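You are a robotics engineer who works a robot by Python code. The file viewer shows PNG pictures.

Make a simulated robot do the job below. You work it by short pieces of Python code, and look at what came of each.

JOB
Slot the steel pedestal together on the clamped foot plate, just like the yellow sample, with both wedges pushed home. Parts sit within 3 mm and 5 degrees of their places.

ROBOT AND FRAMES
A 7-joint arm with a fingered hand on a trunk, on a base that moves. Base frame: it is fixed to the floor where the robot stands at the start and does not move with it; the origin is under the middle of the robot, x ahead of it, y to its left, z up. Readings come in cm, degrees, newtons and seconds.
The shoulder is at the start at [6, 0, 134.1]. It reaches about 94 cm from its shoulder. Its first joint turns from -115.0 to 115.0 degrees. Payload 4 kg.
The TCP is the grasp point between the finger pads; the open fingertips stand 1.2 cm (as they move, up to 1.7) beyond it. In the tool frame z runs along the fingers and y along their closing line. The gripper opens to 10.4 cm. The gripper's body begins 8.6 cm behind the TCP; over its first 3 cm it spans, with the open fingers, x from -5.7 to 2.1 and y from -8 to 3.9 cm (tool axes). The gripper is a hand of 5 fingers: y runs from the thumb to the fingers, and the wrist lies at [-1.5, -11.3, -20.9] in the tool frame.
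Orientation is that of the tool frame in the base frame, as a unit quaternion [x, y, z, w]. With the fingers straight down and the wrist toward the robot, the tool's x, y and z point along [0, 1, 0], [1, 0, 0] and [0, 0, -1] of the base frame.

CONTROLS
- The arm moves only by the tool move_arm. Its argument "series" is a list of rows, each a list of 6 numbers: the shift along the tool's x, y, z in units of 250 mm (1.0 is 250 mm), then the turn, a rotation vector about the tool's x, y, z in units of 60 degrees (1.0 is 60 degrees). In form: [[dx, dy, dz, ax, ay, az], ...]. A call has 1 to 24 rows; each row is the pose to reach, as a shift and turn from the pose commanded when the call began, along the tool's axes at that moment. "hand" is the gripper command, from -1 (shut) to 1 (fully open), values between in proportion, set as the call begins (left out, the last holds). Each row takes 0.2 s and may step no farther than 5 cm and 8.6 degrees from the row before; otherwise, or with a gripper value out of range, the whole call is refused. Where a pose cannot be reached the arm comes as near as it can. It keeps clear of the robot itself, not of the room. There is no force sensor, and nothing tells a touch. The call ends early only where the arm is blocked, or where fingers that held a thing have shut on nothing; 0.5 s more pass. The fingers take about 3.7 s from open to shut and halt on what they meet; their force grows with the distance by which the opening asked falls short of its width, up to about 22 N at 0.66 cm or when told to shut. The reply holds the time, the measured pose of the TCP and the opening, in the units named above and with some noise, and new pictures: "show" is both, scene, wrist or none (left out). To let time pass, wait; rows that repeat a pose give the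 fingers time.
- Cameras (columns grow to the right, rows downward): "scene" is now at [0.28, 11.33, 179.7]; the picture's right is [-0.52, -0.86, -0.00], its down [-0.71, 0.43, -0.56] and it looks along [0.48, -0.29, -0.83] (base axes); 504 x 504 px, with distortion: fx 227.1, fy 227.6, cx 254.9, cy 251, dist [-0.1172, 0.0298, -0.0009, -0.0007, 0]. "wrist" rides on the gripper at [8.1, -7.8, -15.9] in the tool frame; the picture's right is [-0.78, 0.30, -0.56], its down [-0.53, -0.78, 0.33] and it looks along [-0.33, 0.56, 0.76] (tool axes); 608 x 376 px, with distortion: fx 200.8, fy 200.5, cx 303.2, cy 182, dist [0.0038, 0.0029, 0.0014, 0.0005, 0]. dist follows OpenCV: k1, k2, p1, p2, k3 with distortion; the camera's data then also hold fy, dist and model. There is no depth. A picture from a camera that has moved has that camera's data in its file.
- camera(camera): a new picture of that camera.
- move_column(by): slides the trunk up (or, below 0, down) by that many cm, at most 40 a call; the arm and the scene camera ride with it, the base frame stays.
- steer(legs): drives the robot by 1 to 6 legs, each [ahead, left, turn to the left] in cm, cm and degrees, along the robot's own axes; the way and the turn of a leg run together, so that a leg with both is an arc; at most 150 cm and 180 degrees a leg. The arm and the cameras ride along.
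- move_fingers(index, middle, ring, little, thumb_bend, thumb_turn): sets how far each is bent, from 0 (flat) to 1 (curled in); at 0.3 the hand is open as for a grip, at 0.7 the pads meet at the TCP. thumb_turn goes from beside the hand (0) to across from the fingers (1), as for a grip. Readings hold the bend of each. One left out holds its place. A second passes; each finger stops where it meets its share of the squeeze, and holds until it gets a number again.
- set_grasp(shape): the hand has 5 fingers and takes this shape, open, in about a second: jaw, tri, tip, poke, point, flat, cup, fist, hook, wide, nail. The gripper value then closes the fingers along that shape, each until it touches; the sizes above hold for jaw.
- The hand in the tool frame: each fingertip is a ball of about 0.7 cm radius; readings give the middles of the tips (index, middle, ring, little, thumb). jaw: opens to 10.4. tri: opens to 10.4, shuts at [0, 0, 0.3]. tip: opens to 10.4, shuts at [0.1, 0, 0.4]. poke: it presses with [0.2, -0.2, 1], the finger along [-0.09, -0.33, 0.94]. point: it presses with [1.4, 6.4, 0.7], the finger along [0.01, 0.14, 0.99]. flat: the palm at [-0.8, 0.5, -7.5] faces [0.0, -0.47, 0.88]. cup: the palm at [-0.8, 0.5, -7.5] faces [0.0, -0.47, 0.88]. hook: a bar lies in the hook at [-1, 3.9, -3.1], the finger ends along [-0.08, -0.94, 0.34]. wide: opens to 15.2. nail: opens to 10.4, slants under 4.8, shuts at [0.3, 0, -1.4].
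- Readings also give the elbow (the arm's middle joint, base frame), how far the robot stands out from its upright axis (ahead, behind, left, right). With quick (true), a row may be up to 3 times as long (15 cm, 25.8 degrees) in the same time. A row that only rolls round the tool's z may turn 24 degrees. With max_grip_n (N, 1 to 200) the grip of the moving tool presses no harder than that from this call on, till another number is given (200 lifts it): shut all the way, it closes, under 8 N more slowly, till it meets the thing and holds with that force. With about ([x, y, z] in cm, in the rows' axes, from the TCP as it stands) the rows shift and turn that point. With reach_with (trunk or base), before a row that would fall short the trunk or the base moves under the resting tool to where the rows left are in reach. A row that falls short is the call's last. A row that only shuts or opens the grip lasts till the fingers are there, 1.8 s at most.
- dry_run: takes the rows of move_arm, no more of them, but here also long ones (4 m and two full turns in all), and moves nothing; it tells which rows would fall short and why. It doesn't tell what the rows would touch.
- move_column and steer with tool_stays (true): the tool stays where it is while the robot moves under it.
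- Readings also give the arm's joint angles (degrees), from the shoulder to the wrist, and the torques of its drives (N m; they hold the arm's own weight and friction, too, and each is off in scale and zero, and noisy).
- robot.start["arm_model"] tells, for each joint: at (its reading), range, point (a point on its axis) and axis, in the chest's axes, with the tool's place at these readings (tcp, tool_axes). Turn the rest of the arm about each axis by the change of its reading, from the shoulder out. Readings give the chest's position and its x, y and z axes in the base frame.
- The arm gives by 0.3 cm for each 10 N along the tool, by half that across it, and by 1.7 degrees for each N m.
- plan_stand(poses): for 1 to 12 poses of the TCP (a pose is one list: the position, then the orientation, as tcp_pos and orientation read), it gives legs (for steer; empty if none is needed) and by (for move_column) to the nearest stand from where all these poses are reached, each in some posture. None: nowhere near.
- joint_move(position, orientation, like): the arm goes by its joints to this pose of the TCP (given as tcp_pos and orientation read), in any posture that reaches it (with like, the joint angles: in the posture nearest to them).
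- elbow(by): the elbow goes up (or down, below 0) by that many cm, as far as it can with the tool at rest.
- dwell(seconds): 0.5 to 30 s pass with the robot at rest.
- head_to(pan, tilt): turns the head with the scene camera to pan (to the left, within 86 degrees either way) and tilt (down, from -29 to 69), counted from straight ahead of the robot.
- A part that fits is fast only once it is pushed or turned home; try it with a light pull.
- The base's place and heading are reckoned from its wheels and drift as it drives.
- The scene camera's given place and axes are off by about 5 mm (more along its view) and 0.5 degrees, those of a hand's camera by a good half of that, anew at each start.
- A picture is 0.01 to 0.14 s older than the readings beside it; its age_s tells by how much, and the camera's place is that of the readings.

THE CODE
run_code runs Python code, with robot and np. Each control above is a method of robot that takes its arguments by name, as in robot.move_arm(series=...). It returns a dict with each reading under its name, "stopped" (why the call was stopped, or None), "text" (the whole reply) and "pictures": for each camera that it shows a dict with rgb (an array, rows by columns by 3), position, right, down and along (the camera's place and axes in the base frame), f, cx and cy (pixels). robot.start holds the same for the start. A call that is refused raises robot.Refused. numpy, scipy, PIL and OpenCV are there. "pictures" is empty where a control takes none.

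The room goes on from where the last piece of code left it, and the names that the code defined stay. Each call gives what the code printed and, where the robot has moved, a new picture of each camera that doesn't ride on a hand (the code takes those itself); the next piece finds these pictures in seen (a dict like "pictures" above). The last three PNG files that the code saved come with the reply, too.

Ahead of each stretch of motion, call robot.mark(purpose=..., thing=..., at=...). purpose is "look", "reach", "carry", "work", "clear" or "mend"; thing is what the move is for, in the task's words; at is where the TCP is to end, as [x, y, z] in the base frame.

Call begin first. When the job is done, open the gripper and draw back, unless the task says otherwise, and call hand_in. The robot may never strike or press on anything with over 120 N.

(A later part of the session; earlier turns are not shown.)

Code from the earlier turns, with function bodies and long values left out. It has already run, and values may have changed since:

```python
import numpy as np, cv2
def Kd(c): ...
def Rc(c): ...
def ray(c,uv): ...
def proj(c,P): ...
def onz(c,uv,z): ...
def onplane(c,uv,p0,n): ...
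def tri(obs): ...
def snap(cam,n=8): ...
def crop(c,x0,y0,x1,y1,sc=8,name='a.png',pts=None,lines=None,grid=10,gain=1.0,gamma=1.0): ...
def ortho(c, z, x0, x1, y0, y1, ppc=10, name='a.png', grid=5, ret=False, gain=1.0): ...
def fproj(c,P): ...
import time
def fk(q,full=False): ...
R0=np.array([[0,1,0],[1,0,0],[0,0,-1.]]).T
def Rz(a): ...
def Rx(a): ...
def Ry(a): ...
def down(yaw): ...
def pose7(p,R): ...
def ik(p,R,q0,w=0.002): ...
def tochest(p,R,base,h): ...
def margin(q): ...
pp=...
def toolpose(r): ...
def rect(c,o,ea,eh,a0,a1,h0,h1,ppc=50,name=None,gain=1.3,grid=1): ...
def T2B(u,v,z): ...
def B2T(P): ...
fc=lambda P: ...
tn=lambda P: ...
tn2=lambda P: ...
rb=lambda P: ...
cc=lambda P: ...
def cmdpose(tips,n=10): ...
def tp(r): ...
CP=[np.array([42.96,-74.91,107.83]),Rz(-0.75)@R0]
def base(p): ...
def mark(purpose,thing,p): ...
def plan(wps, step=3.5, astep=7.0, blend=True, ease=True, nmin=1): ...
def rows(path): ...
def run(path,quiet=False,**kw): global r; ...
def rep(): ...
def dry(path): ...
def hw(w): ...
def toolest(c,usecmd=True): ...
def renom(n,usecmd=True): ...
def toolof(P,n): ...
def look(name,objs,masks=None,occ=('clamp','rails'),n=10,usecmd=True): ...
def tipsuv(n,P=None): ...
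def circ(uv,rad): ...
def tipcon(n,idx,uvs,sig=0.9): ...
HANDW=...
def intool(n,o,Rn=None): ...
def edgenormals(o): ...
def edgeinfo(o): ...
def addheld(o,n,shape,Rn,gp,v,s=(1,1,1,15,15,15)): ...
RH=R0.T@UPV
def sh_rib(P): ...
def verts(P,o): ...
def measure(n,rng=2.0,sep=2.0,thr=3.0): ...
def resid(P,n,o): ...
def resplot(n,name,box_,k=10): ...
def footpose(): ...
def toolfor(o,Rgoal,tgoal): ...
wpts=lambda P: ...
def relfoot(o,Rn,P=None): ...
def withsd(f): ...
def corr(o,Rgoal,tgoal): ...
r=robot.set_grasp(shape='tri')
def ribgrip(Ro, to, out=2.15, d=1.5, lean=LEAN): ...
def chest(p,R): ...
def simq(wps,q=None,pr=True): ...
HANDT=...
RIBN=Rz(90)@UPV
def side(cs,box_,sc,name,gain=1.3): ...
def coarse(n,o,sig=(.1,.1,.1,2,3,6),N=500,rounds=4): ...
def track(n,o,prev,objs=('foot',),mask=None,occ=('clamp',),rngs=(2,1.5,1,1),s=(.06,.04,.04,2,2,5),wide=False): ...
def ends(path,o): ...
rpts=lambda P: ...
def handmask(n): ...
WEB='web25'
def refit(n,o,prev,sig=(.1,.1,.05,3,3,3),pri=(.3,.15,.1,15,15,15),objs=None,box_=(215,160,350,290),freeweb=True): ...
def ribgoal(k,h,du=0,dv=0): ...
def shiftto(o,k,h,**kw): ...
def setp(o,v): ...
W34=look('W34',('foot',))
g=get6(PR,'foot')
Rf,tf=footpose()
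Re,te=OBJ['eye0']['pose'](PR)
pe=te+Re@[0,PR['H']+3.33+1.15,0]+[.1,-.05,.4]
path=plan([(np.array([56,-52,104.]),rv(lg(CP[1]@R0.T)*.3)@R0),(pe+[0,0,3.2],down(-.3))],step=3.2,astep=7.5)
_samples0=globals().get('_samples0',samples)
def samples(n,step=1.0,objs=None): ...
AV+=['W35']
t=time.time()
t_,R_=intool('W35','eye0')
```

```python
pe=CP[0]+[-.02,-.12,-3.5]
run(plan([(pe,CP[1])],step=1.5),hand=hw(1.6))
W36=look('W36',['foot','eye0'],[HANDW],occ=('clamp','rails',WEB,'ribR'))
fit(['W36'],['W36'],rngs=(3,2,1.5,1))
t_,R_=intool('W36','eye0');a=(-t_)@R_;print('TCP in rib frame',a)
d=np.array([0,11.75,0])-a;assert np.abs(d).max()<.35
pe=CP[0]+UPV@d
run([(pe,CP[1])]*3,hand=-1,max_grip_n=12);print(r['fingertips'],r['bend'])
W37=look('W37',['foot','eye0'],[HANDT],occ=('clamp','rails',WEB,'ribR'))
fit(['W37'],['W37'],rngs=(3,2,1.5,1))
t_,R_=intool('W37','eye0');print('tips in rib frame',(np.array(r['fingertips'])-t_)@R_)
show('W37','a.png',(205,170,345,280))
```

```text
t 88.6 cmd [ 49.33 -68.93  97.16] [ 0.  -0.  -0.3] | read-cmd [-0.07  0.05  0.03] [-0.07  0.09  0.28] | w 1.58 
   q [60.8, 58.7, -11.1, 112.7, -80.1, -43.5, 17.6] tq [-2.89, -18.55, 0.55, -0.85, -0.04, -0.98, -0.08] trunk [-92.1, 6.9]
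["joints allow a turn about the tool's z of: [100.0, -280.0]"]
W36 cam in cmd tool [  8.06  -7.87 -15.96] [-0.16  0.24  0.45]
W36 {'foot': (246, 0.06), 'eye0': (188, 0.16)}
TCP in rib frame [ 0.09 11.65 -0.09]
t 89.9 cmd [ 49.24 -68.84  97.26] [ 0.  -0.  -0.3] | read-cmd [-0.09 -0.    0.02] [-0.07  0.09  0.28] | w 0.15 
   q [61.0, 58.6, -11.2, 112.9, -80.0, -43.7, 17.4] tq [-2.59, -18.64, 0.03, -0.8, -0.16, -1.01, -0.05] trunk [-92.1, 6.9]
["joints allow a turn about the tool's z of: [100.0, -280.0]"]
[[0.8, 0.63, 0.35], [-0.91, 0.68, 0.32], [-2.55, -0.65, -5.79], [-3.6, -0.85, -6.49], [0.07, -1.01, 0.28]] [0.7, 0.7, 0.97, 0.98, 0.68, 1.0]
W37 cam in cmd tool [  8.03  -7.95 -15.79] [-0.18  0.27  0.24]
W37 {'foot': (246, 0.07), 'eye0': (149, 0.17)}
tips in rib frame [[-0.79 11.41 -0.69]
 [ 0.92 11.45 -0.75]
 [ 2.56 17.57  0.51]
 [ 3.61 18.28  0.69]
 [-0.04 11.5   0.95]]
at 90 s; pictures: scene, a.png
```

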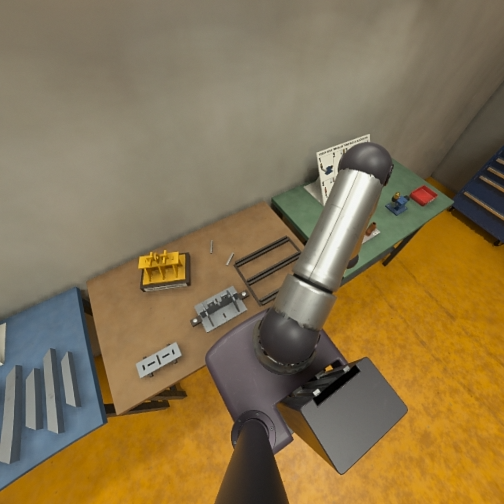

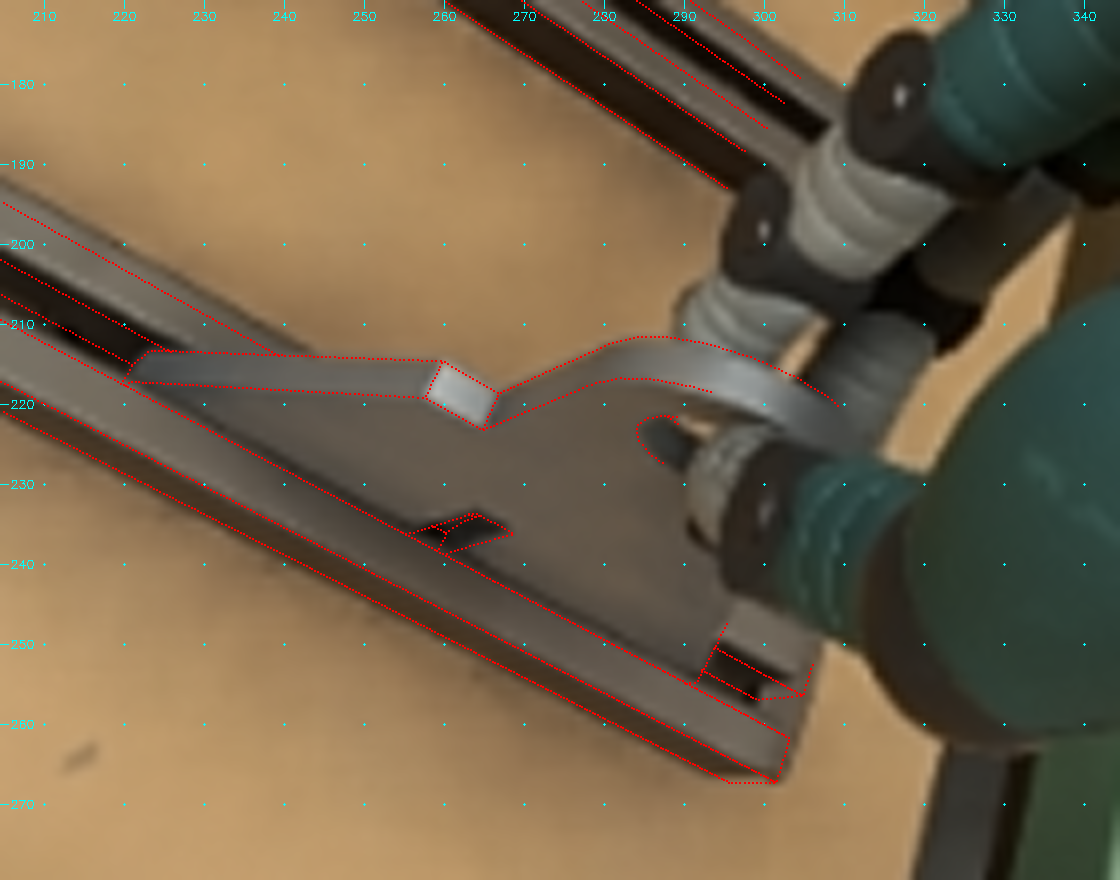

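```python
mark('carry','eye rib to the middle slot of the web',[56.6,-30.3,97.3])
run(plan([(CP[0]+[0,0,3.5],CP[1])],step=.8));print(r['fingertips'],r['bend'])
HANDE=[(291,206),(293,197),(304,180),(318,168),(360,143),(385,150),(445,195),(490,230),(608,230),(608,376),(425,376),(385,290),(378,257),(330,265),(310,253),(293,245),(287,232),(292,222),(308,226),(312,217),(298,209)]
W38=look('W38',['foot'],[HANDE],occ=('clamp',WEB,'ribR'))
addheld('eye38','W38',sh_eye,RH,[0,11.45,0],[0,-.12,.35,0,0,0],(.2,.08,.1,10,10,10))
coarse('W38','eye38',(.1,.05,.1,3,2,5),N=1000)
fit(['W38'],['W38','eye38'],rngs=(3,2,1.5,1));pp('eye38')
resplot('W38','a.png',(200,170,345,285))
```

```text
t 91.6 cmd [ 49.24 -68.84 100.76] [ 0.  -0.  -0.3] | read-cmd [-0.08  0.09 -0.04] [-0.07  0.09  0.28] | w 0.07 
   q [59.9, 52.6, -12.6, 115.4, -84.6, -43.7, 22.6] tq [-2.22, -20.05, 0.05, -1.38, -0.03, -1.41, 0.02] trunk [-92.1, 6.9]
["joints allow a turn about the tool's z of: [110.0, -280.0]"]
[[0.85, 0.59, 0.46], [-0.85, 0.66, 0.37], [-2.52, -0.55, -6.45], [-3.71, -0.54, -7.11], [-0.12, -0.91, 0.27]] [0.7, 0.7, 1.0, 1.0, 0.69, 1.0]
W38 cam in cmd tool [  8.07  -7.98 -15.85] [-0.16  0.25  0.38]
coarse [-0.05 -0.11  0.39 -0.18  0.17 -0.86] 8.860526480790977
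W38 {'foot': (269, 0.06), 'eye38': (215, 0.1)}
eye38 [-0.019, -0.105, 0.346, -0.034, -0.065, -0.409] sd [0.033, 0.035, 0.075, 0.092, 0.238, 0.156]
at 92 s; pictures: scene, a.png
```

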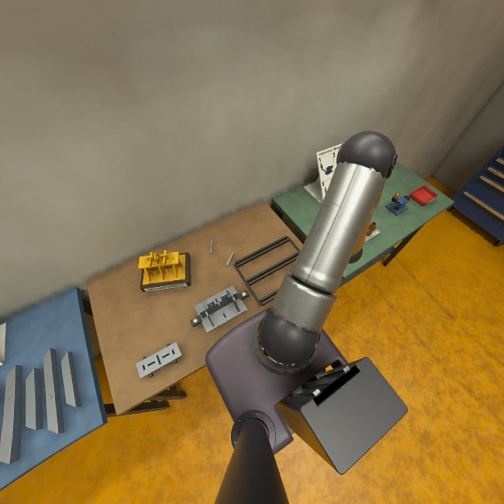

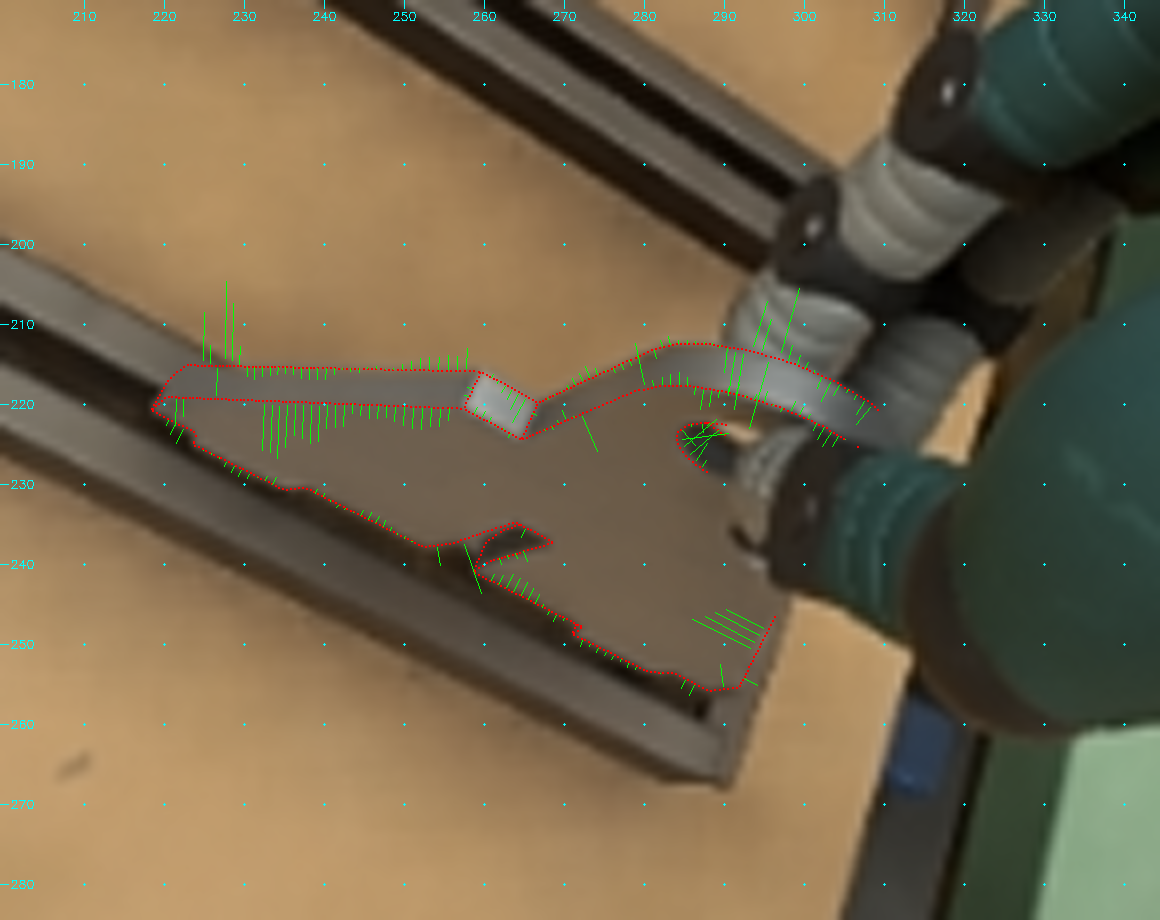

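```python
p1,Rg=toolfor('eye38',*ribgoal(0,11.7));p1=p1+[.08,-.05,0]
path=plan([(p1+[-2,-12,.7],Rz(-20)@Rg),(p1,Rg)],step=2.2,astep=5.5)
print(len(path));ends(path[-9:],'eye38')
if dry(path+[(p1-[0,0,12],Rg)]):
    run(path);print(r['fingertips'],r['bend'])
    ASM=('foot',WEB,'ribR','ribL')
    W39=track('W39','eye39','eye38',ASM,HANDE,wide=True)
    withsd(lambda P:relfoot('eye39',RIBN,P))
    resplot('W39','a.png',(150,170,345,330))
```

```text
21
[ 54.06 -45.14  97.08] [ 48.92 -42.45  97.08] [ 59.2  -47.82  97.08]
[ 54.46 -43.18  97.69] [ 49.1  -40.96  97.69] [ 59.82 -45.4   97.69]
[ 54.83 -41.16  97.92] [ 49.33 -39.33  97.92] [ 60.34 -42.99  97.92]
[ 55.19 -39.1   97.82] [ 49.58 -37.61  97.82] [ 60.79 -40.6   97.82]
[ 55.54 -37.03  97.7 ] [ 49.85 -35.88  97.7 ] [ 61.22 -38.19  97.7 ]
[ 55.89 -34.97  97.58] [ 50.15 -34.15  97.58] [ 61.63 -35.78  97.58]
[ 56.24 -32.9   97.46] [ 50.46 -32.43  97.46] [ 62.02 -33.36  97.46]
[ 56.52 -31.24  97.36] [ 50.72 -31.06  97.36] [ 62.32 -31.43  97.36]
[ 56.66 -30.42  97.31] [ 50.86 -30.37  97.31] [ 62.46 -30.46  97.31]
every row is in reach
t 96.8 cmd [ 56.64 -30.31 109.11] [ 0.03  0.08 89.12] | read-cmd [-0.17  0.06  0.03] [-0.2  -0.04 -0.18] | w 0.03 
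   q [12.5, 34.1, 4.7, 126.4, -122.9, -41.5, 30.8] tq [-2.51, -14.99, 1.54, -2.54, 0.1, -1.35, -0.05] trunk [-92.1, 6.9]
["joints allow a turn about the tool's z of: [360.0, -260.0]"]
[[0.91, 0.59, 0.36], [-0.9, 0.62, 0.42], [-2.49, -0.44, -6.47], [-3.71, -0.54, -7.11], [-0.01, -0.98, 0.3]] [0.7, 0.7, 1.0, 1.0, 0.69, 1.0]
W39 cam in cmd tool [  8.21  -7.7  -15.84] [ 0.01  0.17 -0.04]
coarse [-0.   -0.12  0.32  0.11  0.08  0.39] 9.376386893782414
W39 {'foot': (433, 0.1), 'web25': (150, 0.11), 'ribR': (82, 0.2), 'ribL': (69, 0.25), 'eye39': (206, 0.12)}
W39 [-0.202, 0.016, 0.032, 0.068, -0.105, -0.027] sd [0.035, 0.04, 0.023, 0.059, 0.051, 0.037]
eye39 [-0.001, -0.103, 0.362, 0.031, -0.408, 0.383] sd [0.022, 0.017, 0.034, 0.069, 0.164, 0.142]

tool-cmd [-0.26  0.07  0.04] [-0.03 -0.07 -0.08]
[-0.141, -0.036, 11.725, -0.091, -0.412, -0.871] +- [0.028, 0.018, 0.041, 0.09, 0.172, 0.147]
at 97 s; pictures: scene, a.png
```

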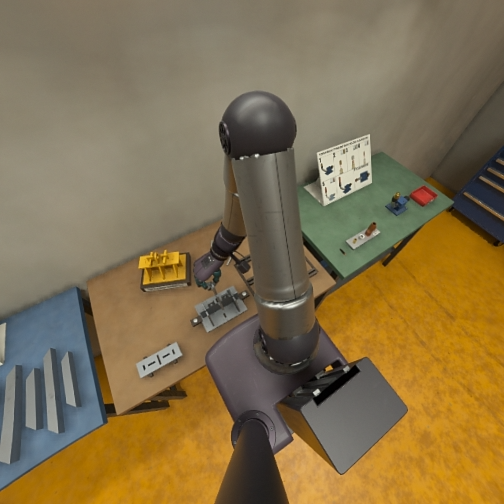

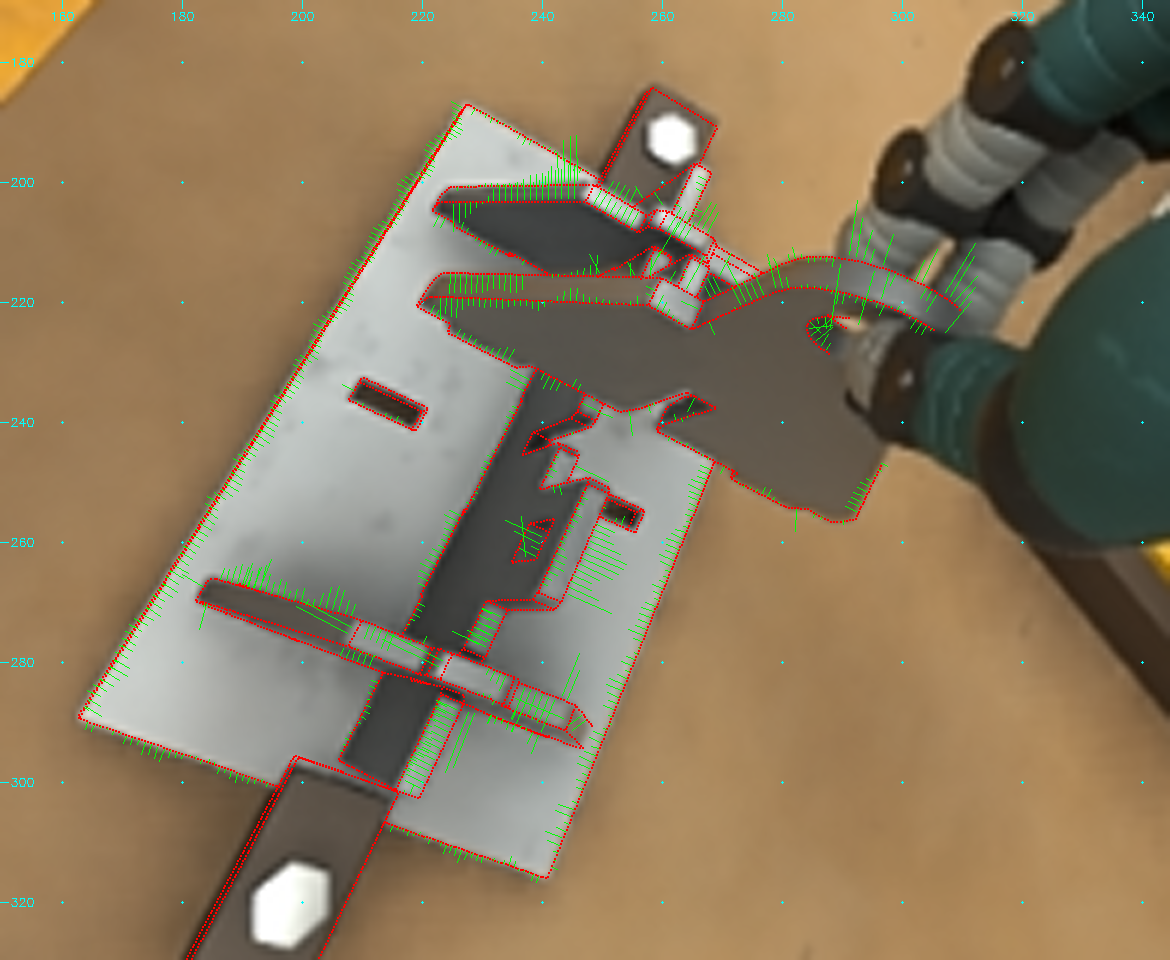

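```python
NV=39;cur='eye39'
def stepdown(h,k=0,step=1.0,mask=None,**kw):
    global NV,cur
    h0=relfoot(cur,RIBN)[2]
    pa,Ra=corr(cur,*ribgoal(k,h0-.1,**kw));pb=pa-[0,0,h0-.1-h]
    n=max(int(np.ceil((h0-.1-h)/step))+1,2);w=np.ones(n);w[0]=w[-1]=.5
    run([(pa,Ra)]+[(pa+(pb-pa)*f,Ra) for f in np.cumsum(w)/w.sum()])
    NV+=1;prev=cur;cur='eye%d'%NV
    track('W%d'%NV,cur,prev,ASM,mask or HANDE,s=(.04,.03,.02,2,2,5))
    a=withsd(lambda P:relfoot(cur,RIBN,P))
    resplot('W%d'%NV,'a.png',(170,170,345,320))
    return abs(a[2]-h)<.2 and np.abs(a[3:]).max()<1.2 and np.abs(a[:2]).max()<.2
ok=stepdown(7.4,step=1.5) and stepdown(4.0,step=1.2) and stepdown(1.05,step=.8)
print(ok)
```

```text
t 98.5 cmd [ 56.85 -30.33 104.78] [ 0.42  0.33 89.99] | read-cmd [-0.26  0.08 -0.17] [ 0.    0.21 -0.01] | w 0.03 
   q [15.2, 43.3, 7.4, 123.8, -120.6, -37.1, 24.4] tq [-2.19, -16.04, 1.69, -0.99, 0.05, -1.27, -0.08] trunk [-92.1, 6.9]
["joints allow a turn about the tool's z of: [360.0, -260.0]"]
W40 cam in cmd tool [  8.31  -7.65 -15.84] [-0.22  0.16 -0.03]
W40 {'foot': (457, 0.09), 'web25': (197, 0.12), 'ribR': (106, 0.14), 'ribL': (91, 0.21), 'eye40': (191, 0.11)}
W40 [-0.119, -0.108, -0.047, 0.07, -0.12, 0.003] sd [0.026, 0.029, 0.017, 0.048, 0.043, 0.032]
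eye40 [-0.001, -0.108, 0.365, 0.197, -0.825, 0.616] sd [0.021, 0.011, 0.019, 0.064, 0.163, 0.14]

tool-cmd [-0.26 -0.01 -0.1 ] [0.1  0.02 0.05]
[0.049, -0.129, 7.251, -0.038, -0.331, -0.102] +- [0.024, 0.013, 0.026, 0.081, 0.169, 0.144]
t 99.9 cmd [ 56.84 -30.25 101.53] [ 0.71  0.56 90.1 ] | read-cmd [-0.16  0.08  0.1 ] [-0.04 -0.12 -0.11] | w 0.03 
   q [16.3, 49.5, 8.7, 122.1, -117.2, -33.8, 18.9] tq [-2.77, -16.22, 2.89, 0.02, -0.05, -1.3, -0.11] trunk [-92.1, 6.9]
["joints allow a turn about the tool's z of: [20.0, -260.0]"]
W41 cam in cmd tool [  8.38  -7.63 -15.88] [ 0.05 -0.05  0.02]
W41 {'foot': (492, 0.11), 'web25': (227, 0.1), 'ribR': (125, 0.15), 'ribL': (100, 0.23), 'eye41': (173, 0.1)}
W41 [-0.154, -0.064, -0.093, 0.086, -0.202, -0.004] sd [0.022, 0.023, 0.014, 0.043, 0.039, 0.028]
eye41 [-0.005, -0.105, 0.366, 0.039, -0.586, 0.471] sd [0.022, 0.011, 0.019, 0.077, 0.174, 0.165]

tool-cmd [-0.23  0.04 -0.02] [ 0.07 -0.27 -0.05]
[0.014, 0.032, 4.077, 0.123, -0.042, 0.042] +- [0.025, 0.014, 0.024, 0.088, 0.179, 0.167]
t 101.7 cmd [ 56.81 -30.3   98.5 ] [ 0.65  0.69 90.05] | read-cmd [-0.21  0.02  0.06] [ 0.09 -0.05  0.04] | w 0.0 
   q [17.2, 55.4, 9.4, 119.7, -114.8, -31.5, 14.4] tq [-3.18, -18.12, 2.72, -0.14, -0.06, -1.29, -0.08] trunk [-92.1, 6.9]
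["joints allow a turn about the tool's z of: [20.0, -250.0]"]
W42 cam in cmd tool [  8.37  -7.7  -15.89] [-0.08 -0.09 -0.03]
W42 {'foot': (502, 0.12), 'web25': (252, 0.16), 'ribR': (164, 0.17), 'ribL': (107, 0.2), 'eye42': (182, 0.1)}
W42 [-0.07, -0.094, -0.1, 0.136, -0.135, -0.039] sd [0.019, 0.019, 0.012, 0.038, 0.038, 0.027]
eye42 [0.011, -0.105, 0.37, 0.002, -0.679, 0.49] sd [0.021, 0.012, 0.019, 0.097, 0.172, 0.236]

tool-cmd [-0.18 -0.01 -0.04] [ 0.21 -0.16 -0.03]
[0.008, -0.059, 1.03, 0.177, 0.009, 0.004] +- [0.025, 0.02, 0.023, 0.105, 0.176, 0.238]
True
at 102 s; pictures: scene, a.png
```

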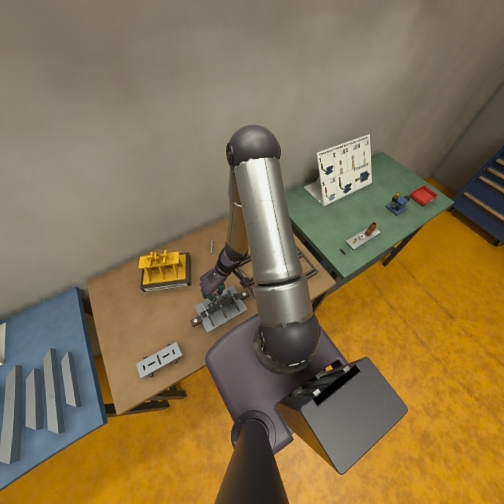

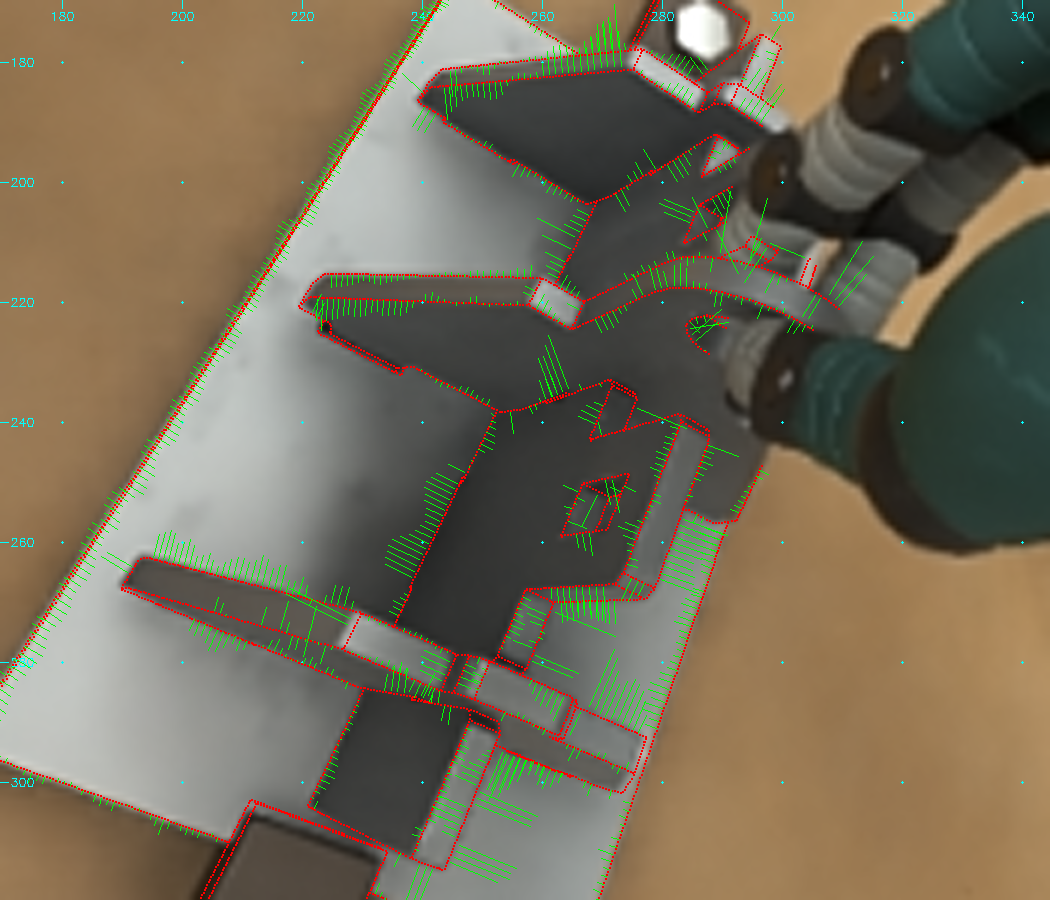

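```python
ok=stepdown(.4,step=.25,dv=.035,du=.02)
if ok:
    run([(CP[0]-[0,0,d],CP[1]) for d in(.2,.4,.6)])
    NV+=1;prev=cur;cur='eye%d'%NV
    track('W%d'%NV,cur,prev,ASM,HANDE,s=(.04,.03,.04,2,2,5))
    a=withsd(lambda P:relfoot(cur,RIBN,P))
crop(VIEW['W%d'%NV]['c'],205,195,310,275,10,'b.png',gain=1.5)
```

```text
t 103.2 cmd [ 56.8  -30.21  97.87] [ 0.51  0.82 90.05] | read-cmd [-0.1   0.12  0.02] [ 0.27 -0.04  0.16] | w 0.0 
   q [17.9, 56.8, 10.2, 119.2, -114.8, -30.5, 13.8] tq [-2.39, -17.41, 3.09, 0.47, -0.07, -1.22, -0.04] trunk [-92.1, 6.9]
["joints allow a turn about the tool's z of: [20.0, -250.0]"]
W43 cam in cmd tool [  8.24  -7.83 -15.92] [-0.29 -0.22 -0.01]
W43 {'foot': (529, 0.12), 'web25': (258, 0.18), 'ribR': (168, 0.18), 'ribL': (107, 0.21), 'eye43': (192, 0.12)}
W43 [-0.122, -0.114, -0.073, 0.177, -0.117, -0.081] sd [0.018, 0.018, 0.011, 0.037, 0.036, 0.026]
eye43 [0.012, -0.11, 0.372, 0.112, -0.492, 0.72] sd [0.021, 0.012, 0.019, 0.128, 0.181, 0.3]

tool-cmd [-0.16 -0.02 -0.01] [ 0.38 -0.16 -0.  ]
[-0.014, -0.006, 0.43, 0.063, 0.193, -0.202] +- [0.026, 0.028, 0.022, 0.135, 0.184, 0.3]
t 104.3 cmd [ 56.8  -30.21  97.27] [ 0.51  0.82 90.05] | read-cmd [-0.16 -0.09  0.19] [ 0.27 -0.04  0.05] | w 0.0 
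   q [18.1, 57.8, 10.4, 118.8, -114.3, -30.1, 12.9] tq [-2.46, -16.7, 2.41, 0.36, -0.04, -0.79, -0.19] trunk [-92.1, 6.9]
["joints allow a turn about the tool's z of: [20.0, -250.0]"]
W44 cam in cmd tool [  8.31  -7.82 -15.95] [-0.41 -0.16 -0.06]
W44 {'foot': (540, 0.13), 'web25': (272, 0.14), 'ribR': (175, 0.24), 'ribL': (109, 0.18), 'eye44': (155, 0.1)}
W44 [-0.118, -0.056, -0.065, 0.186, -0.119, -0.086] sd [0.018, 0.018, 0.011, 0.037, 0.037, 0.026]
eye44 [0.014, -0.106, 0.372, -0.346, -1.424, 0.743] sd [0.025, 0.016, 0.034, 0.263, 0.442, 0.352]

tool-cmd [-0.2  -0.03  0.07] [ 0.42 -0.12 -0.03]
[0.118, 0.091, -0.093, 0.56, -0.7, -0.259] +- [0.076, 0.054, 0.036, 0.268, 0.443, 0.352]
at 104 s; pictures: scene, a.png, b.png
```

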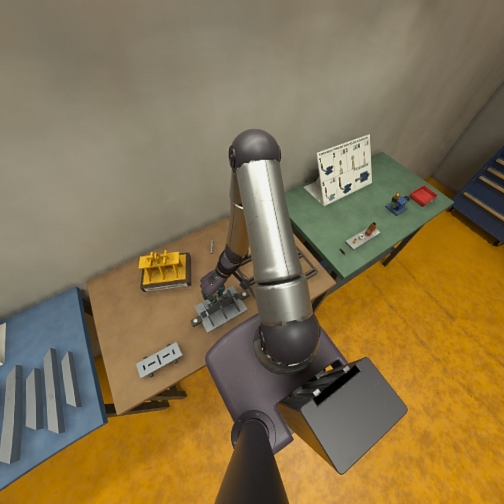

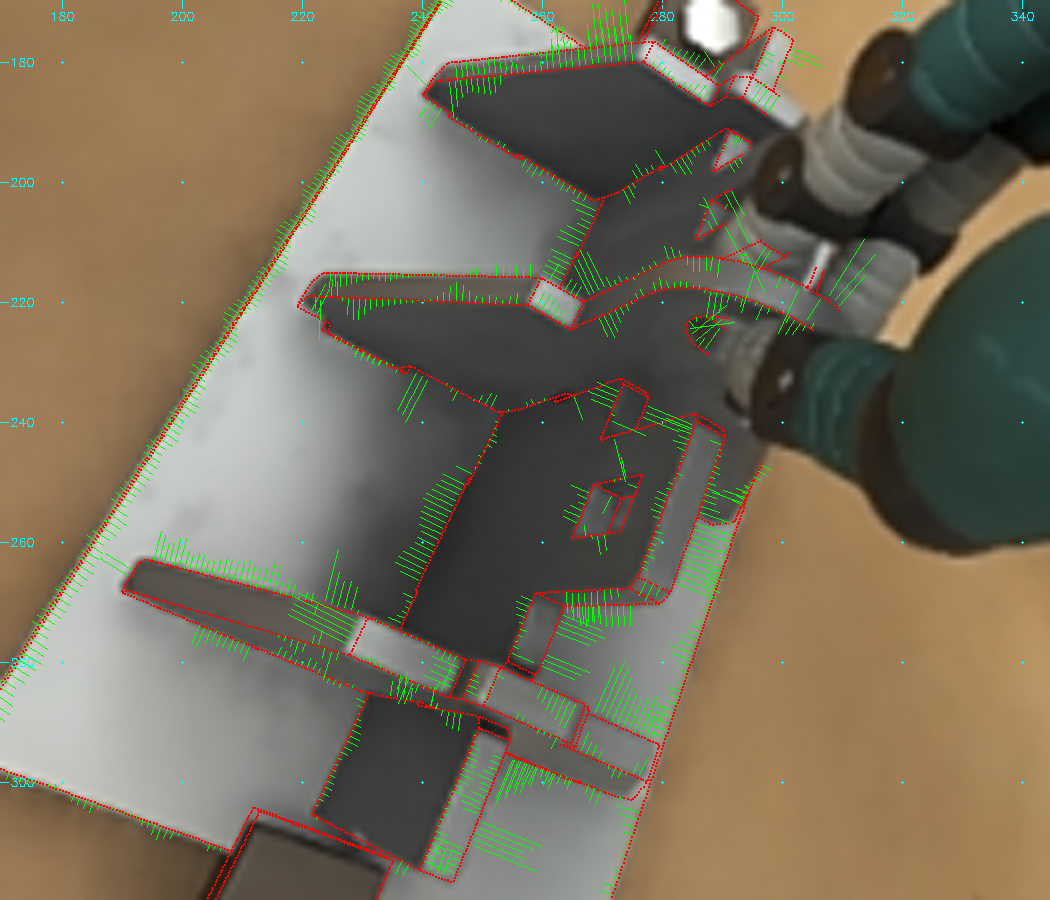

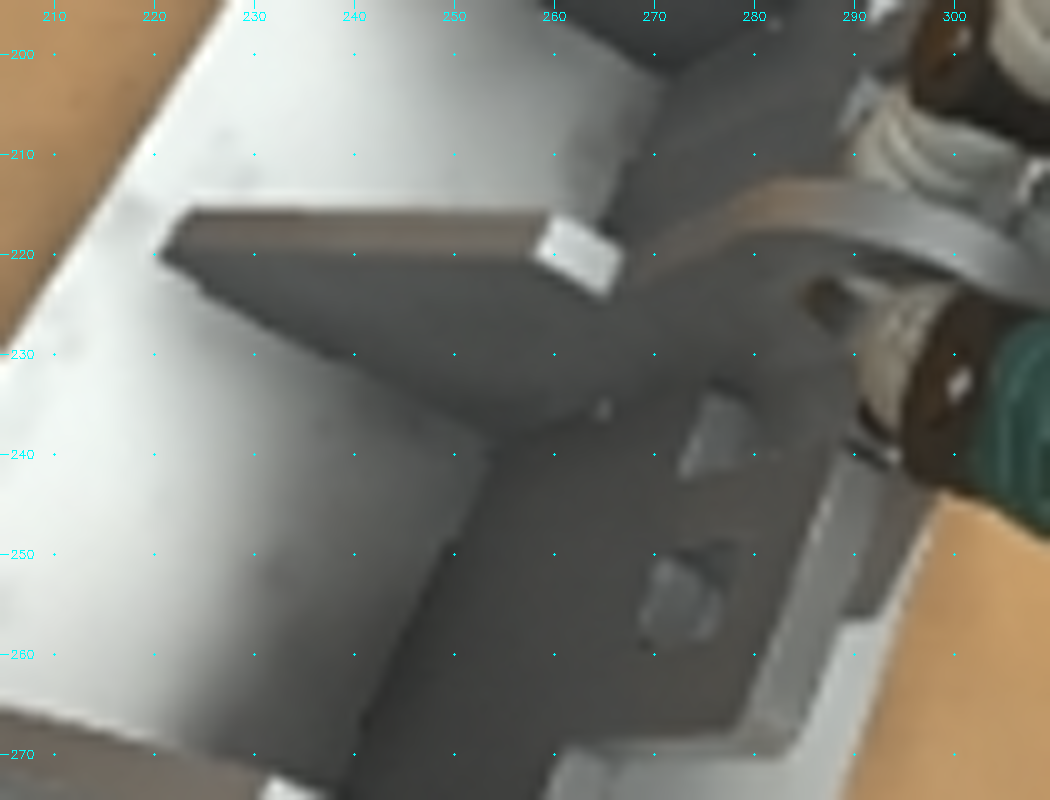

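```python
mark('clear','eye rib',CP[0]+[0,0,5])
run([(CP[0]+[0,0,.15],CP[1]),(CP[0]+[0,0,.2],CP[1])],hand=hw(1.4));print(r['fingertips'])
if r['gripper_width']<1.0: run([(CP[0],CP[1])]);print(r['fingertips'])
assert r['gripper_width']>1.0
run(plan([(CP[0]+[0,0,5],CP[1])],step=1.8))
r=robot.move_fingers(index=.4,middle=.4,ring=.3,little=.3,thumb_bend=.4);print(r['text'])
g=get6(PR,'foot')
addobj('eye',sh_eye,RIBN,[g[0],g[1],g[2]+.01,0,0,g[5]],[.05,.05,.2,1,1,1])
ASM=('foot',WEB,'ribR','ribL','eye')
HANDO=[(298,180),(312,155),(360,143),(385,150),(445,195),(490,230),(608,230),(608,376),(425,376),(385,290),(378,262),(335,285),(285,293),(272,283),(275,260),(305,244),(318,215),(325,205),(305,195)]
W45=look('W45',ASM+('cap0',),[HANDO],occ=('clamp',))
fit(['W45'],['W45','eye'],rngs=(3,2,1.5,1));withsd(lambda P:relfoot('eye',RIBN,P))
show('W45','a.png',(100,40,450,376))
```

```text
t 105.4 cmd [ 56.8  -30.21  97.47] [ 0.51  0.82 90.05] | read-cmd [-0.23  0.08  0.07] [ 0.27 -0.04  0.05] | w 1.44 
   q [18.1, 57.5, 10.3, 119.0, -114.3, -30.1, 13.0] tq [-3.14, -17.42, 1.56, 0.68, -0.25, -0.71, -0.07] trunk [-92.1, 6.9]
["joints allow a turn about the tool's z of: [20.0, -250.0]"]
[[0.93, 1.46, 0.42], [-0.85, 1.32, 0.35], [-2.58, -0.64, -5.88], [-3.72, -0.7, -6.65], [-0.02, -1.53, 0.25]]
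t 106.9 cmd [ 56.8  -30.21 102.47] [ 0.51  0.82 90.05] | read-cmd [ 0.06 -0.01 -0.04] [ 0.13 -0.26 -0.07] | w 1.42 
   q [15.3, 47.8, 7.7, 122.4, -117.8, -35.1, 20.5] tq [-3.29, -16.38, 1.88, -0.49, -0.22, -1.04, 0.01] trunk [-92.1, 6.9]
["joints allow a turn about the tool's z of: [20.0, -260.0]"]
time_s: 108.4
tcp_pos: [61.24, -19.88, 102.43]
orientation: [-0.087, 0.996, 0.001, -0.007]
gripper_width: 7.04
shape: fingers
bend: [0.45, 0.47, 0.85, 0.86, 0.41, 1.0]
fingertips: [[0.56, 3.89, 0.48], [-0.96, 3.62, 0.48], [-2.73, -0.35, -3.92], [-3.84, -0.49, -4.68], [-0.41, -4.54, 0.27]]
joint angles: [15.3, 47.8, 7.7, 122.4, -117.9, -35.1, 20.5]
joint torques: [-2.45, -15.78, 2.16, -0.29, -0.07, -1.04, -0.01]
elbow: [58.28, -34.0, 157.71]
trunk travel left (down, up): [-92.1, 6.9]
robot x, y, heading: [26.86, -32.75, 9.3]
stands out: [43.0, 27.6, 27.6, 27.6]
chest position: [27.0, -32.36, 134.26]
chest axes: [[0.9867, 0.1626, -0.0014], [-0.1626, 0.9867, -0.0004], [0.0013, 0.0006, 1.0]]
head pan, tilt: [-31.2, 56.1]
W45 cam in cmd tool [  8.3   -7.82 -15.74] [-0.25 -0.12 -0.01]
W45 {'foot': (512, 0.1), 'web25': (229, 0.14), 'ribR': (113, 0.13), 'ribL': (133, 0.24), 'eye': (167, 0.11), 'cap0': (248, 0.07)}
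[0.004, 0.003, 0.003, 0.187, -0.099, -0.348] +- [0.037, 0.028, 0.111, 0.149, 0.306, 0.224]
at 108 s; pictures: scene, a.png
```

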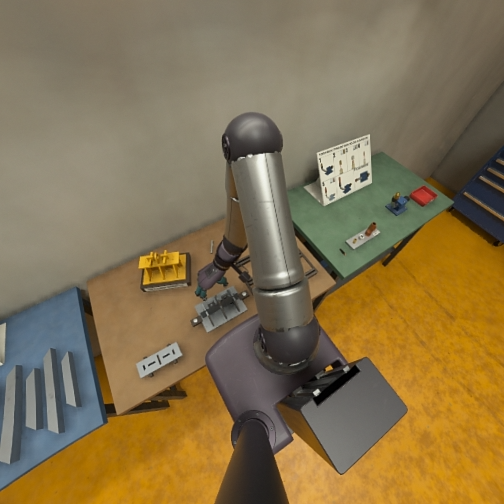

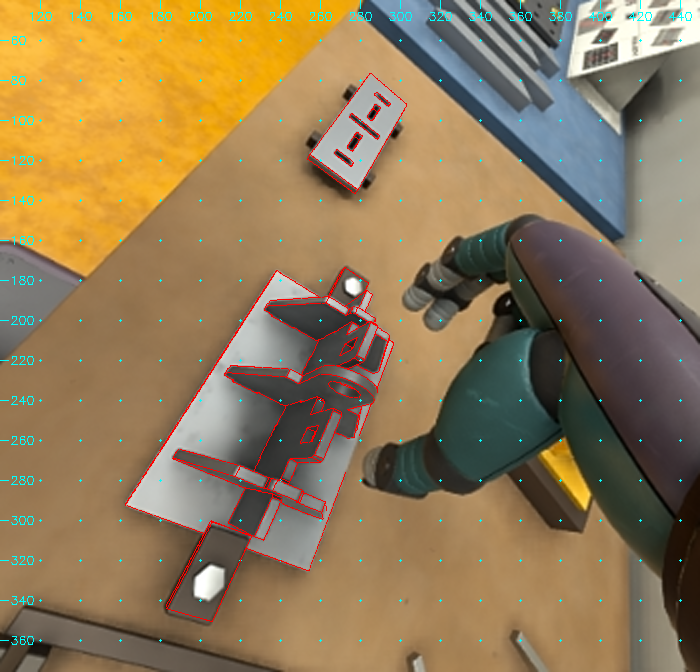

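```python
Rc_,tc_=OBJ['cap0']['pose'](PR);print(tc_)
pc=tc_+[.1,-.05,.75]
path=plan([(pc+[1,-4,9],down(12)),(pc+[0,0,4],down(-.45))],step=3.0,astep=7)
print(len(path));simq([path[4],path[8],path[-1],(pc,down(-.45)),(pc+[0,0,13],down(0)),(np.array([56.6,-30.3,100]),down(0)),(np.array([56.6,-30.3,93]),down(0))])
if dry(path+[(pc,down(-.45)),(pc+[0,0,13],down(0)),(np.array([56.6,-30.3,100]),down(0)),(np.array([56.6,-30.3,93]),down(0))]):
    mark('reach','steel cap plate',pc)
    run(path);print(r['fingertips'],r['bend'],r['shape'])
    W46=look('W46',('cap0',)+ASM,[HANDO],occ=('clamp',))
    fit(['W46'],['W46'],rngs=(4,3,2,1.5,1));pp('W46')
    show('W46','a.png',(0,0,608,376));resplot('W46','b.png',(170,130,360,330))
```

```text
[49.85 -0.25 86.43]
15
[ 54.61 -20.52 100.12] [ -5.  52.   8. 134. -41. -36. -13.] 0.02
[ 52.52 -11.29  97.88] [-34.  58.  12. 131.  17. -47. -13.] 0.01
[49.95 -0.3  91.18] [-52.  73.  22. 105.  70. -54. -18.] 0.01
[49.95 -0.3  87.18] [-53.  79.  21. 100.  67. -54. -15.] 0.00
[ 49.95  -0.3  100.18] [-49.  58.  27. 113.  79. -54. -26.] 0.00
[ 56.6 -30.3 100. ] [ -8.  55.   6. 141.  13. -54.  -2.] 0.01
[ 56.6 -30.3  93. ] [ -8.  71.   5. 133.  11. -61.  -1.] 0.00
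every row is in reach
t 112.1 cmd [49.95 -0.3  91.18] [ 0.    0.   -0.45] | read-cmd [-0.27  0.11  0.07] [-0.22  0.26  0.11] | w 7.81 
   q [-49.8, 72.9, 24.5, 104.8, 69.8, -56.3, -19.0] tq [-3.41, -19.6, 2.98, -0.42, -0.42, -1.05, -0.14] trunk [-92.1, 6.9]
["joints allow a turn about the tool's z of: [280.0, -280.0]"]
[[0.56, 4.54, 0.41], [-1.06, 4.6, 0.42], [-2.62, 3.4, -0.68], [-3.84, 1.92, -2.32], [-0.41, -4.54, 0.27]] [0.4, 0.4, 0.53, 0.69, 0.42, 1.0] fingers
W46 cam in cmd tool [  8.17  -8.02 -16.09] [ 0.19 -0.06  0.16]
W46 {'cap0': (466, 0.05)}
W46 [-0.049, 0.02, -0.058, 0.007, 0.076, -0.01] sd [0.033, 0.033, 0.025, 0.084, 0.089, 0.057]
at 112 s; pictures: scene, a.png, b.png
```

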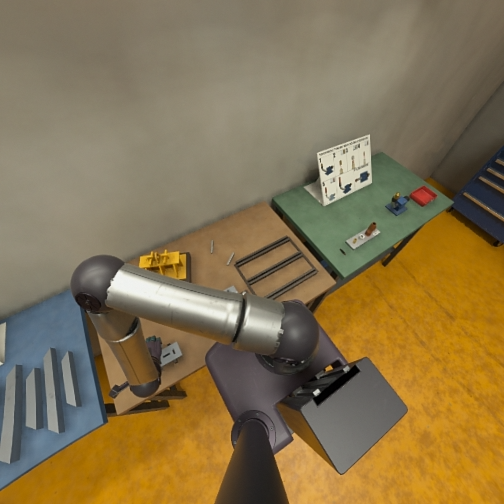

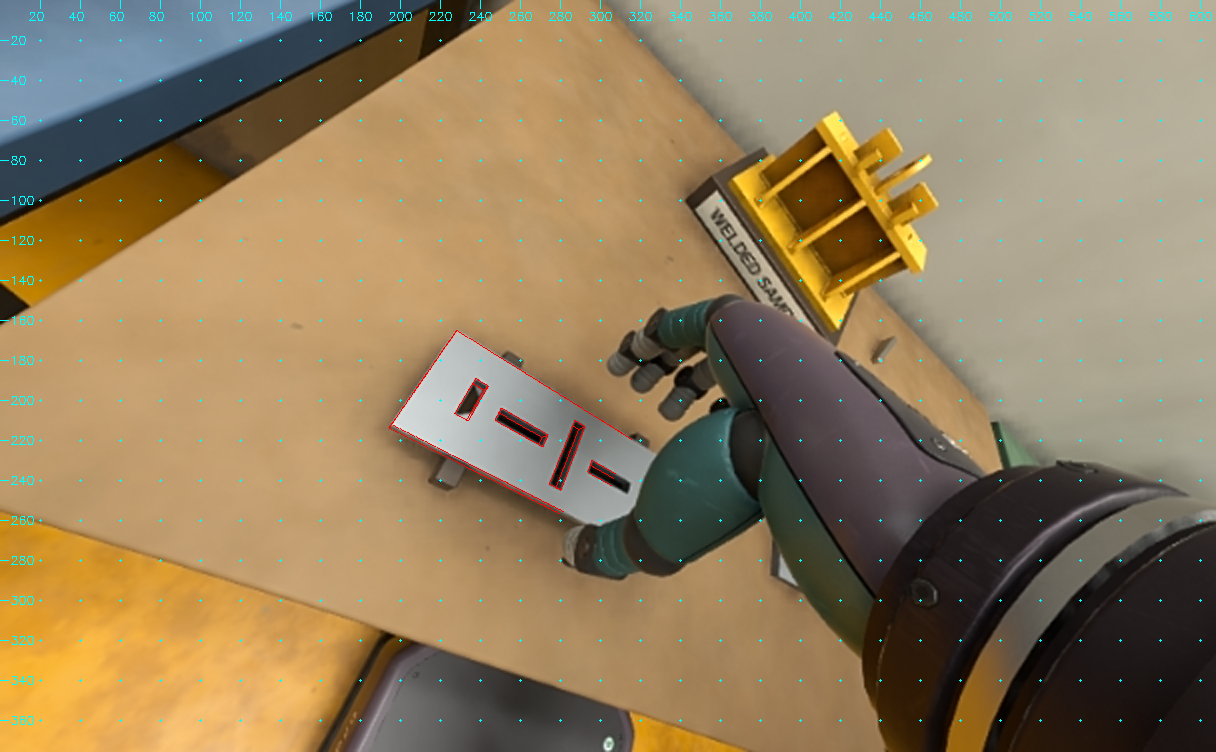

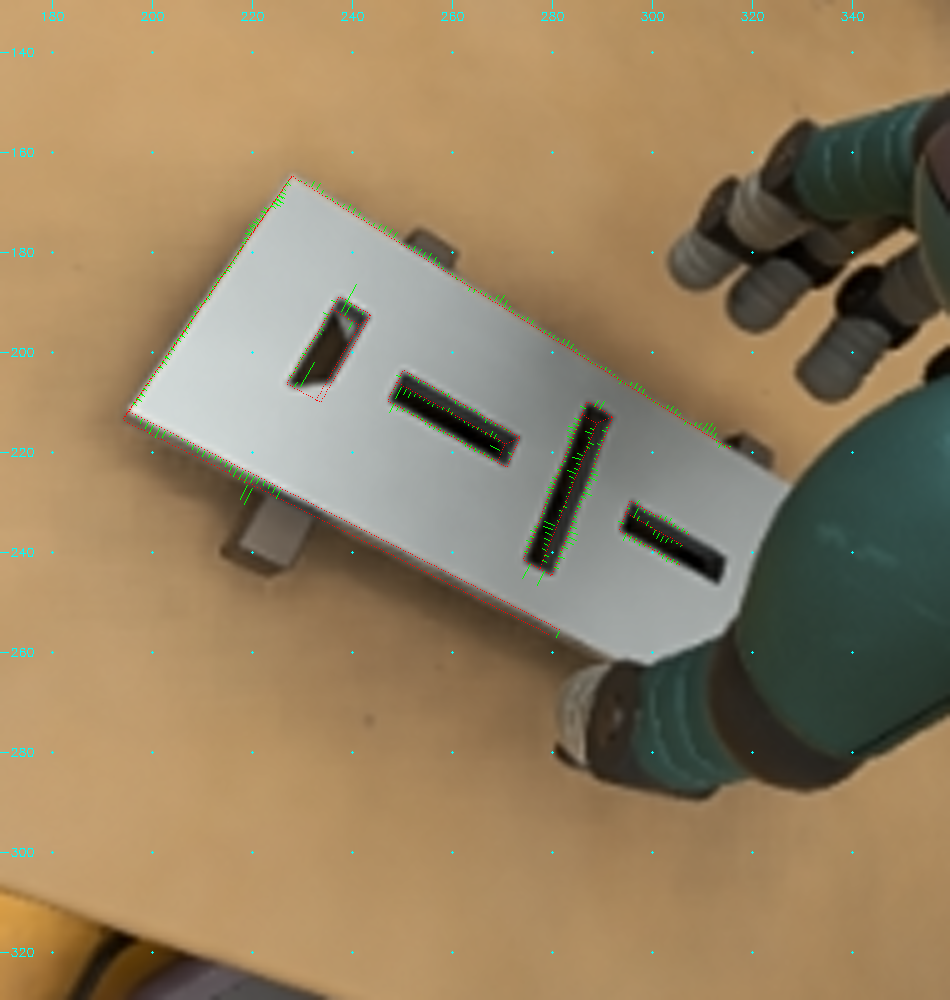

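```python
PRI['cT']=(.8,.02)
VIEW['W46']['objs']=['cap0'];AV+=['W45','W46'];fit(AV,rngs=(1.5,1.0),quiet=True)
pp('wrist','foot','cap0','W46');pp('cL','cW','cT','csw','cel','ctl','crl','er','tw','ttw')
for o,Rn in(('ribL',RIBN),('eye',RIBN),('ribR',RIBN),(WEB,UPV)): a=withsd(lambda P:relfoot(o,Rn,P))
t_,R_=intool('W46','cap0');a=(-t_)@R_;print('TCP in cap frame',a,lg(R_@(R0.T@FLAT).T))
want=np.array([-.3,0,PR['cT']/2+.33])
pc=CP[0]+FLAT@(want-a)
run(plan([(pc,CP[1])],step=1.2));print(r['fingertips'],r['bend'])
W47=look('W47',('cap0',),[HANDO],occ=())
fit(['W47'],['W47'],rngs=(4,3,2,1.5,1))
t_,R_=intool('W47','cap0');print('TCP in cap frame',(-t_)@R_,'tips',(np.array(r['fingertips'])-t_)@R_)
crop(W47,180,130,380,320,5,'a.png',lines=circ(*tipsuv('W47')))
```

```text
wrist [-0.166, -0.135, -0.074, -0.256, 0.203, -0.143] sd [0.035, 0.033, 0.066, 0.062, 0.071, 0.058]
foot [56.597, -30.318, 85.649, 0.001, -0.003, -0.488] sd [0.031, 0.025, 0.051, 0.019, 0.019, 0.067]
cap0 [49.842, -0.247, 86.469, -0.005, 0.006, -0.43] sd [0.052, 0.054, 0.059, 0.046, 0.048, 0.084]
W46 [-0.056, 0.006, -0.047, 0.013, 0.031, -0.013] sd [0.06, 0.065, 0.047, 0.088, 0.092, 0.07]

cL=8.464(0.013) cW=2.876(0.007) cT=0.752(0.008) csw=0.375(0.005) cel=1.978(0.029) ctl=1.476(0.021) crl=1.062(0.023) er=1.872(0.013) tw=1.379(0.005) ttw=1.034(0.004) 
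[-0.032, 6.014, -0.045, -0.118, 0.382, 0.022] +- [0.046, 0.051, 0.112, 0.251, 0.462, 0.337]
[0.017, 0.004, 0.045, 0.041, 0.125, -0.309] +- [0.042, 0.03, 0.116, 0.169, 0.317, 0.235]
[-0.014, -6.046, -0.091, -0.192, -0.143, -0.161] +- [0.082, 0.021, 0.228, 0.149, 0.645, 0.144]
[-0.015, -0.013, -0.032, -0.002, 0.166, 0.018] +- [0.028, 0.02, 0.051, 0.035, 0.185, 0.078]
TCP in cap frame [-0.   -0.14  4.75] [-0.17  0.12  0.  ]
t 113.8 cmd [50.08 -0.   87.14] [ 0.    0.   -0.45] | read-cmd [-0.05 -0.04  0.13] [-0.22  0.26  0.11] | w 7.81 
   q [-50.9, 79.3, 22.7, 99.7, 67.0, -55.6, -17.4] tq [-2.69, -19.96, 2.62, -0.11, -0.56, -0.95, -0.02] trunk [-92.1, 6.9]
["joints allow a turn about the tool's z of: [280.0, -100.0]"]
[[0.56, 4.54, 0.41], [-1.06, 4.6, 0.42], [-2.7, 4.25, -0.19], [-3.9, 2.73, -1.85], [-0.41, -4.54, 0.27]] [0.4, 0.4, 0.44, 0.59, 0.41, 1.0]
W47 cam in cmd tool [  8.26  -7.95 -16.02] [ 0.22 -0.08  0.23]
W47 {'cap0': (622, 0.05)}
TCP in cap frame [-0.26  0.08  0.68] tips [[-0.82  4.62  0.25]
 [ 0.8   4.68  0.25]
 [ 2.43  4.33  0.86]
 [ 3.63  2.82  2.53]
 [ 0.15 -4.46  0.43]]
at 114 s; pictures: scene, a.png
```

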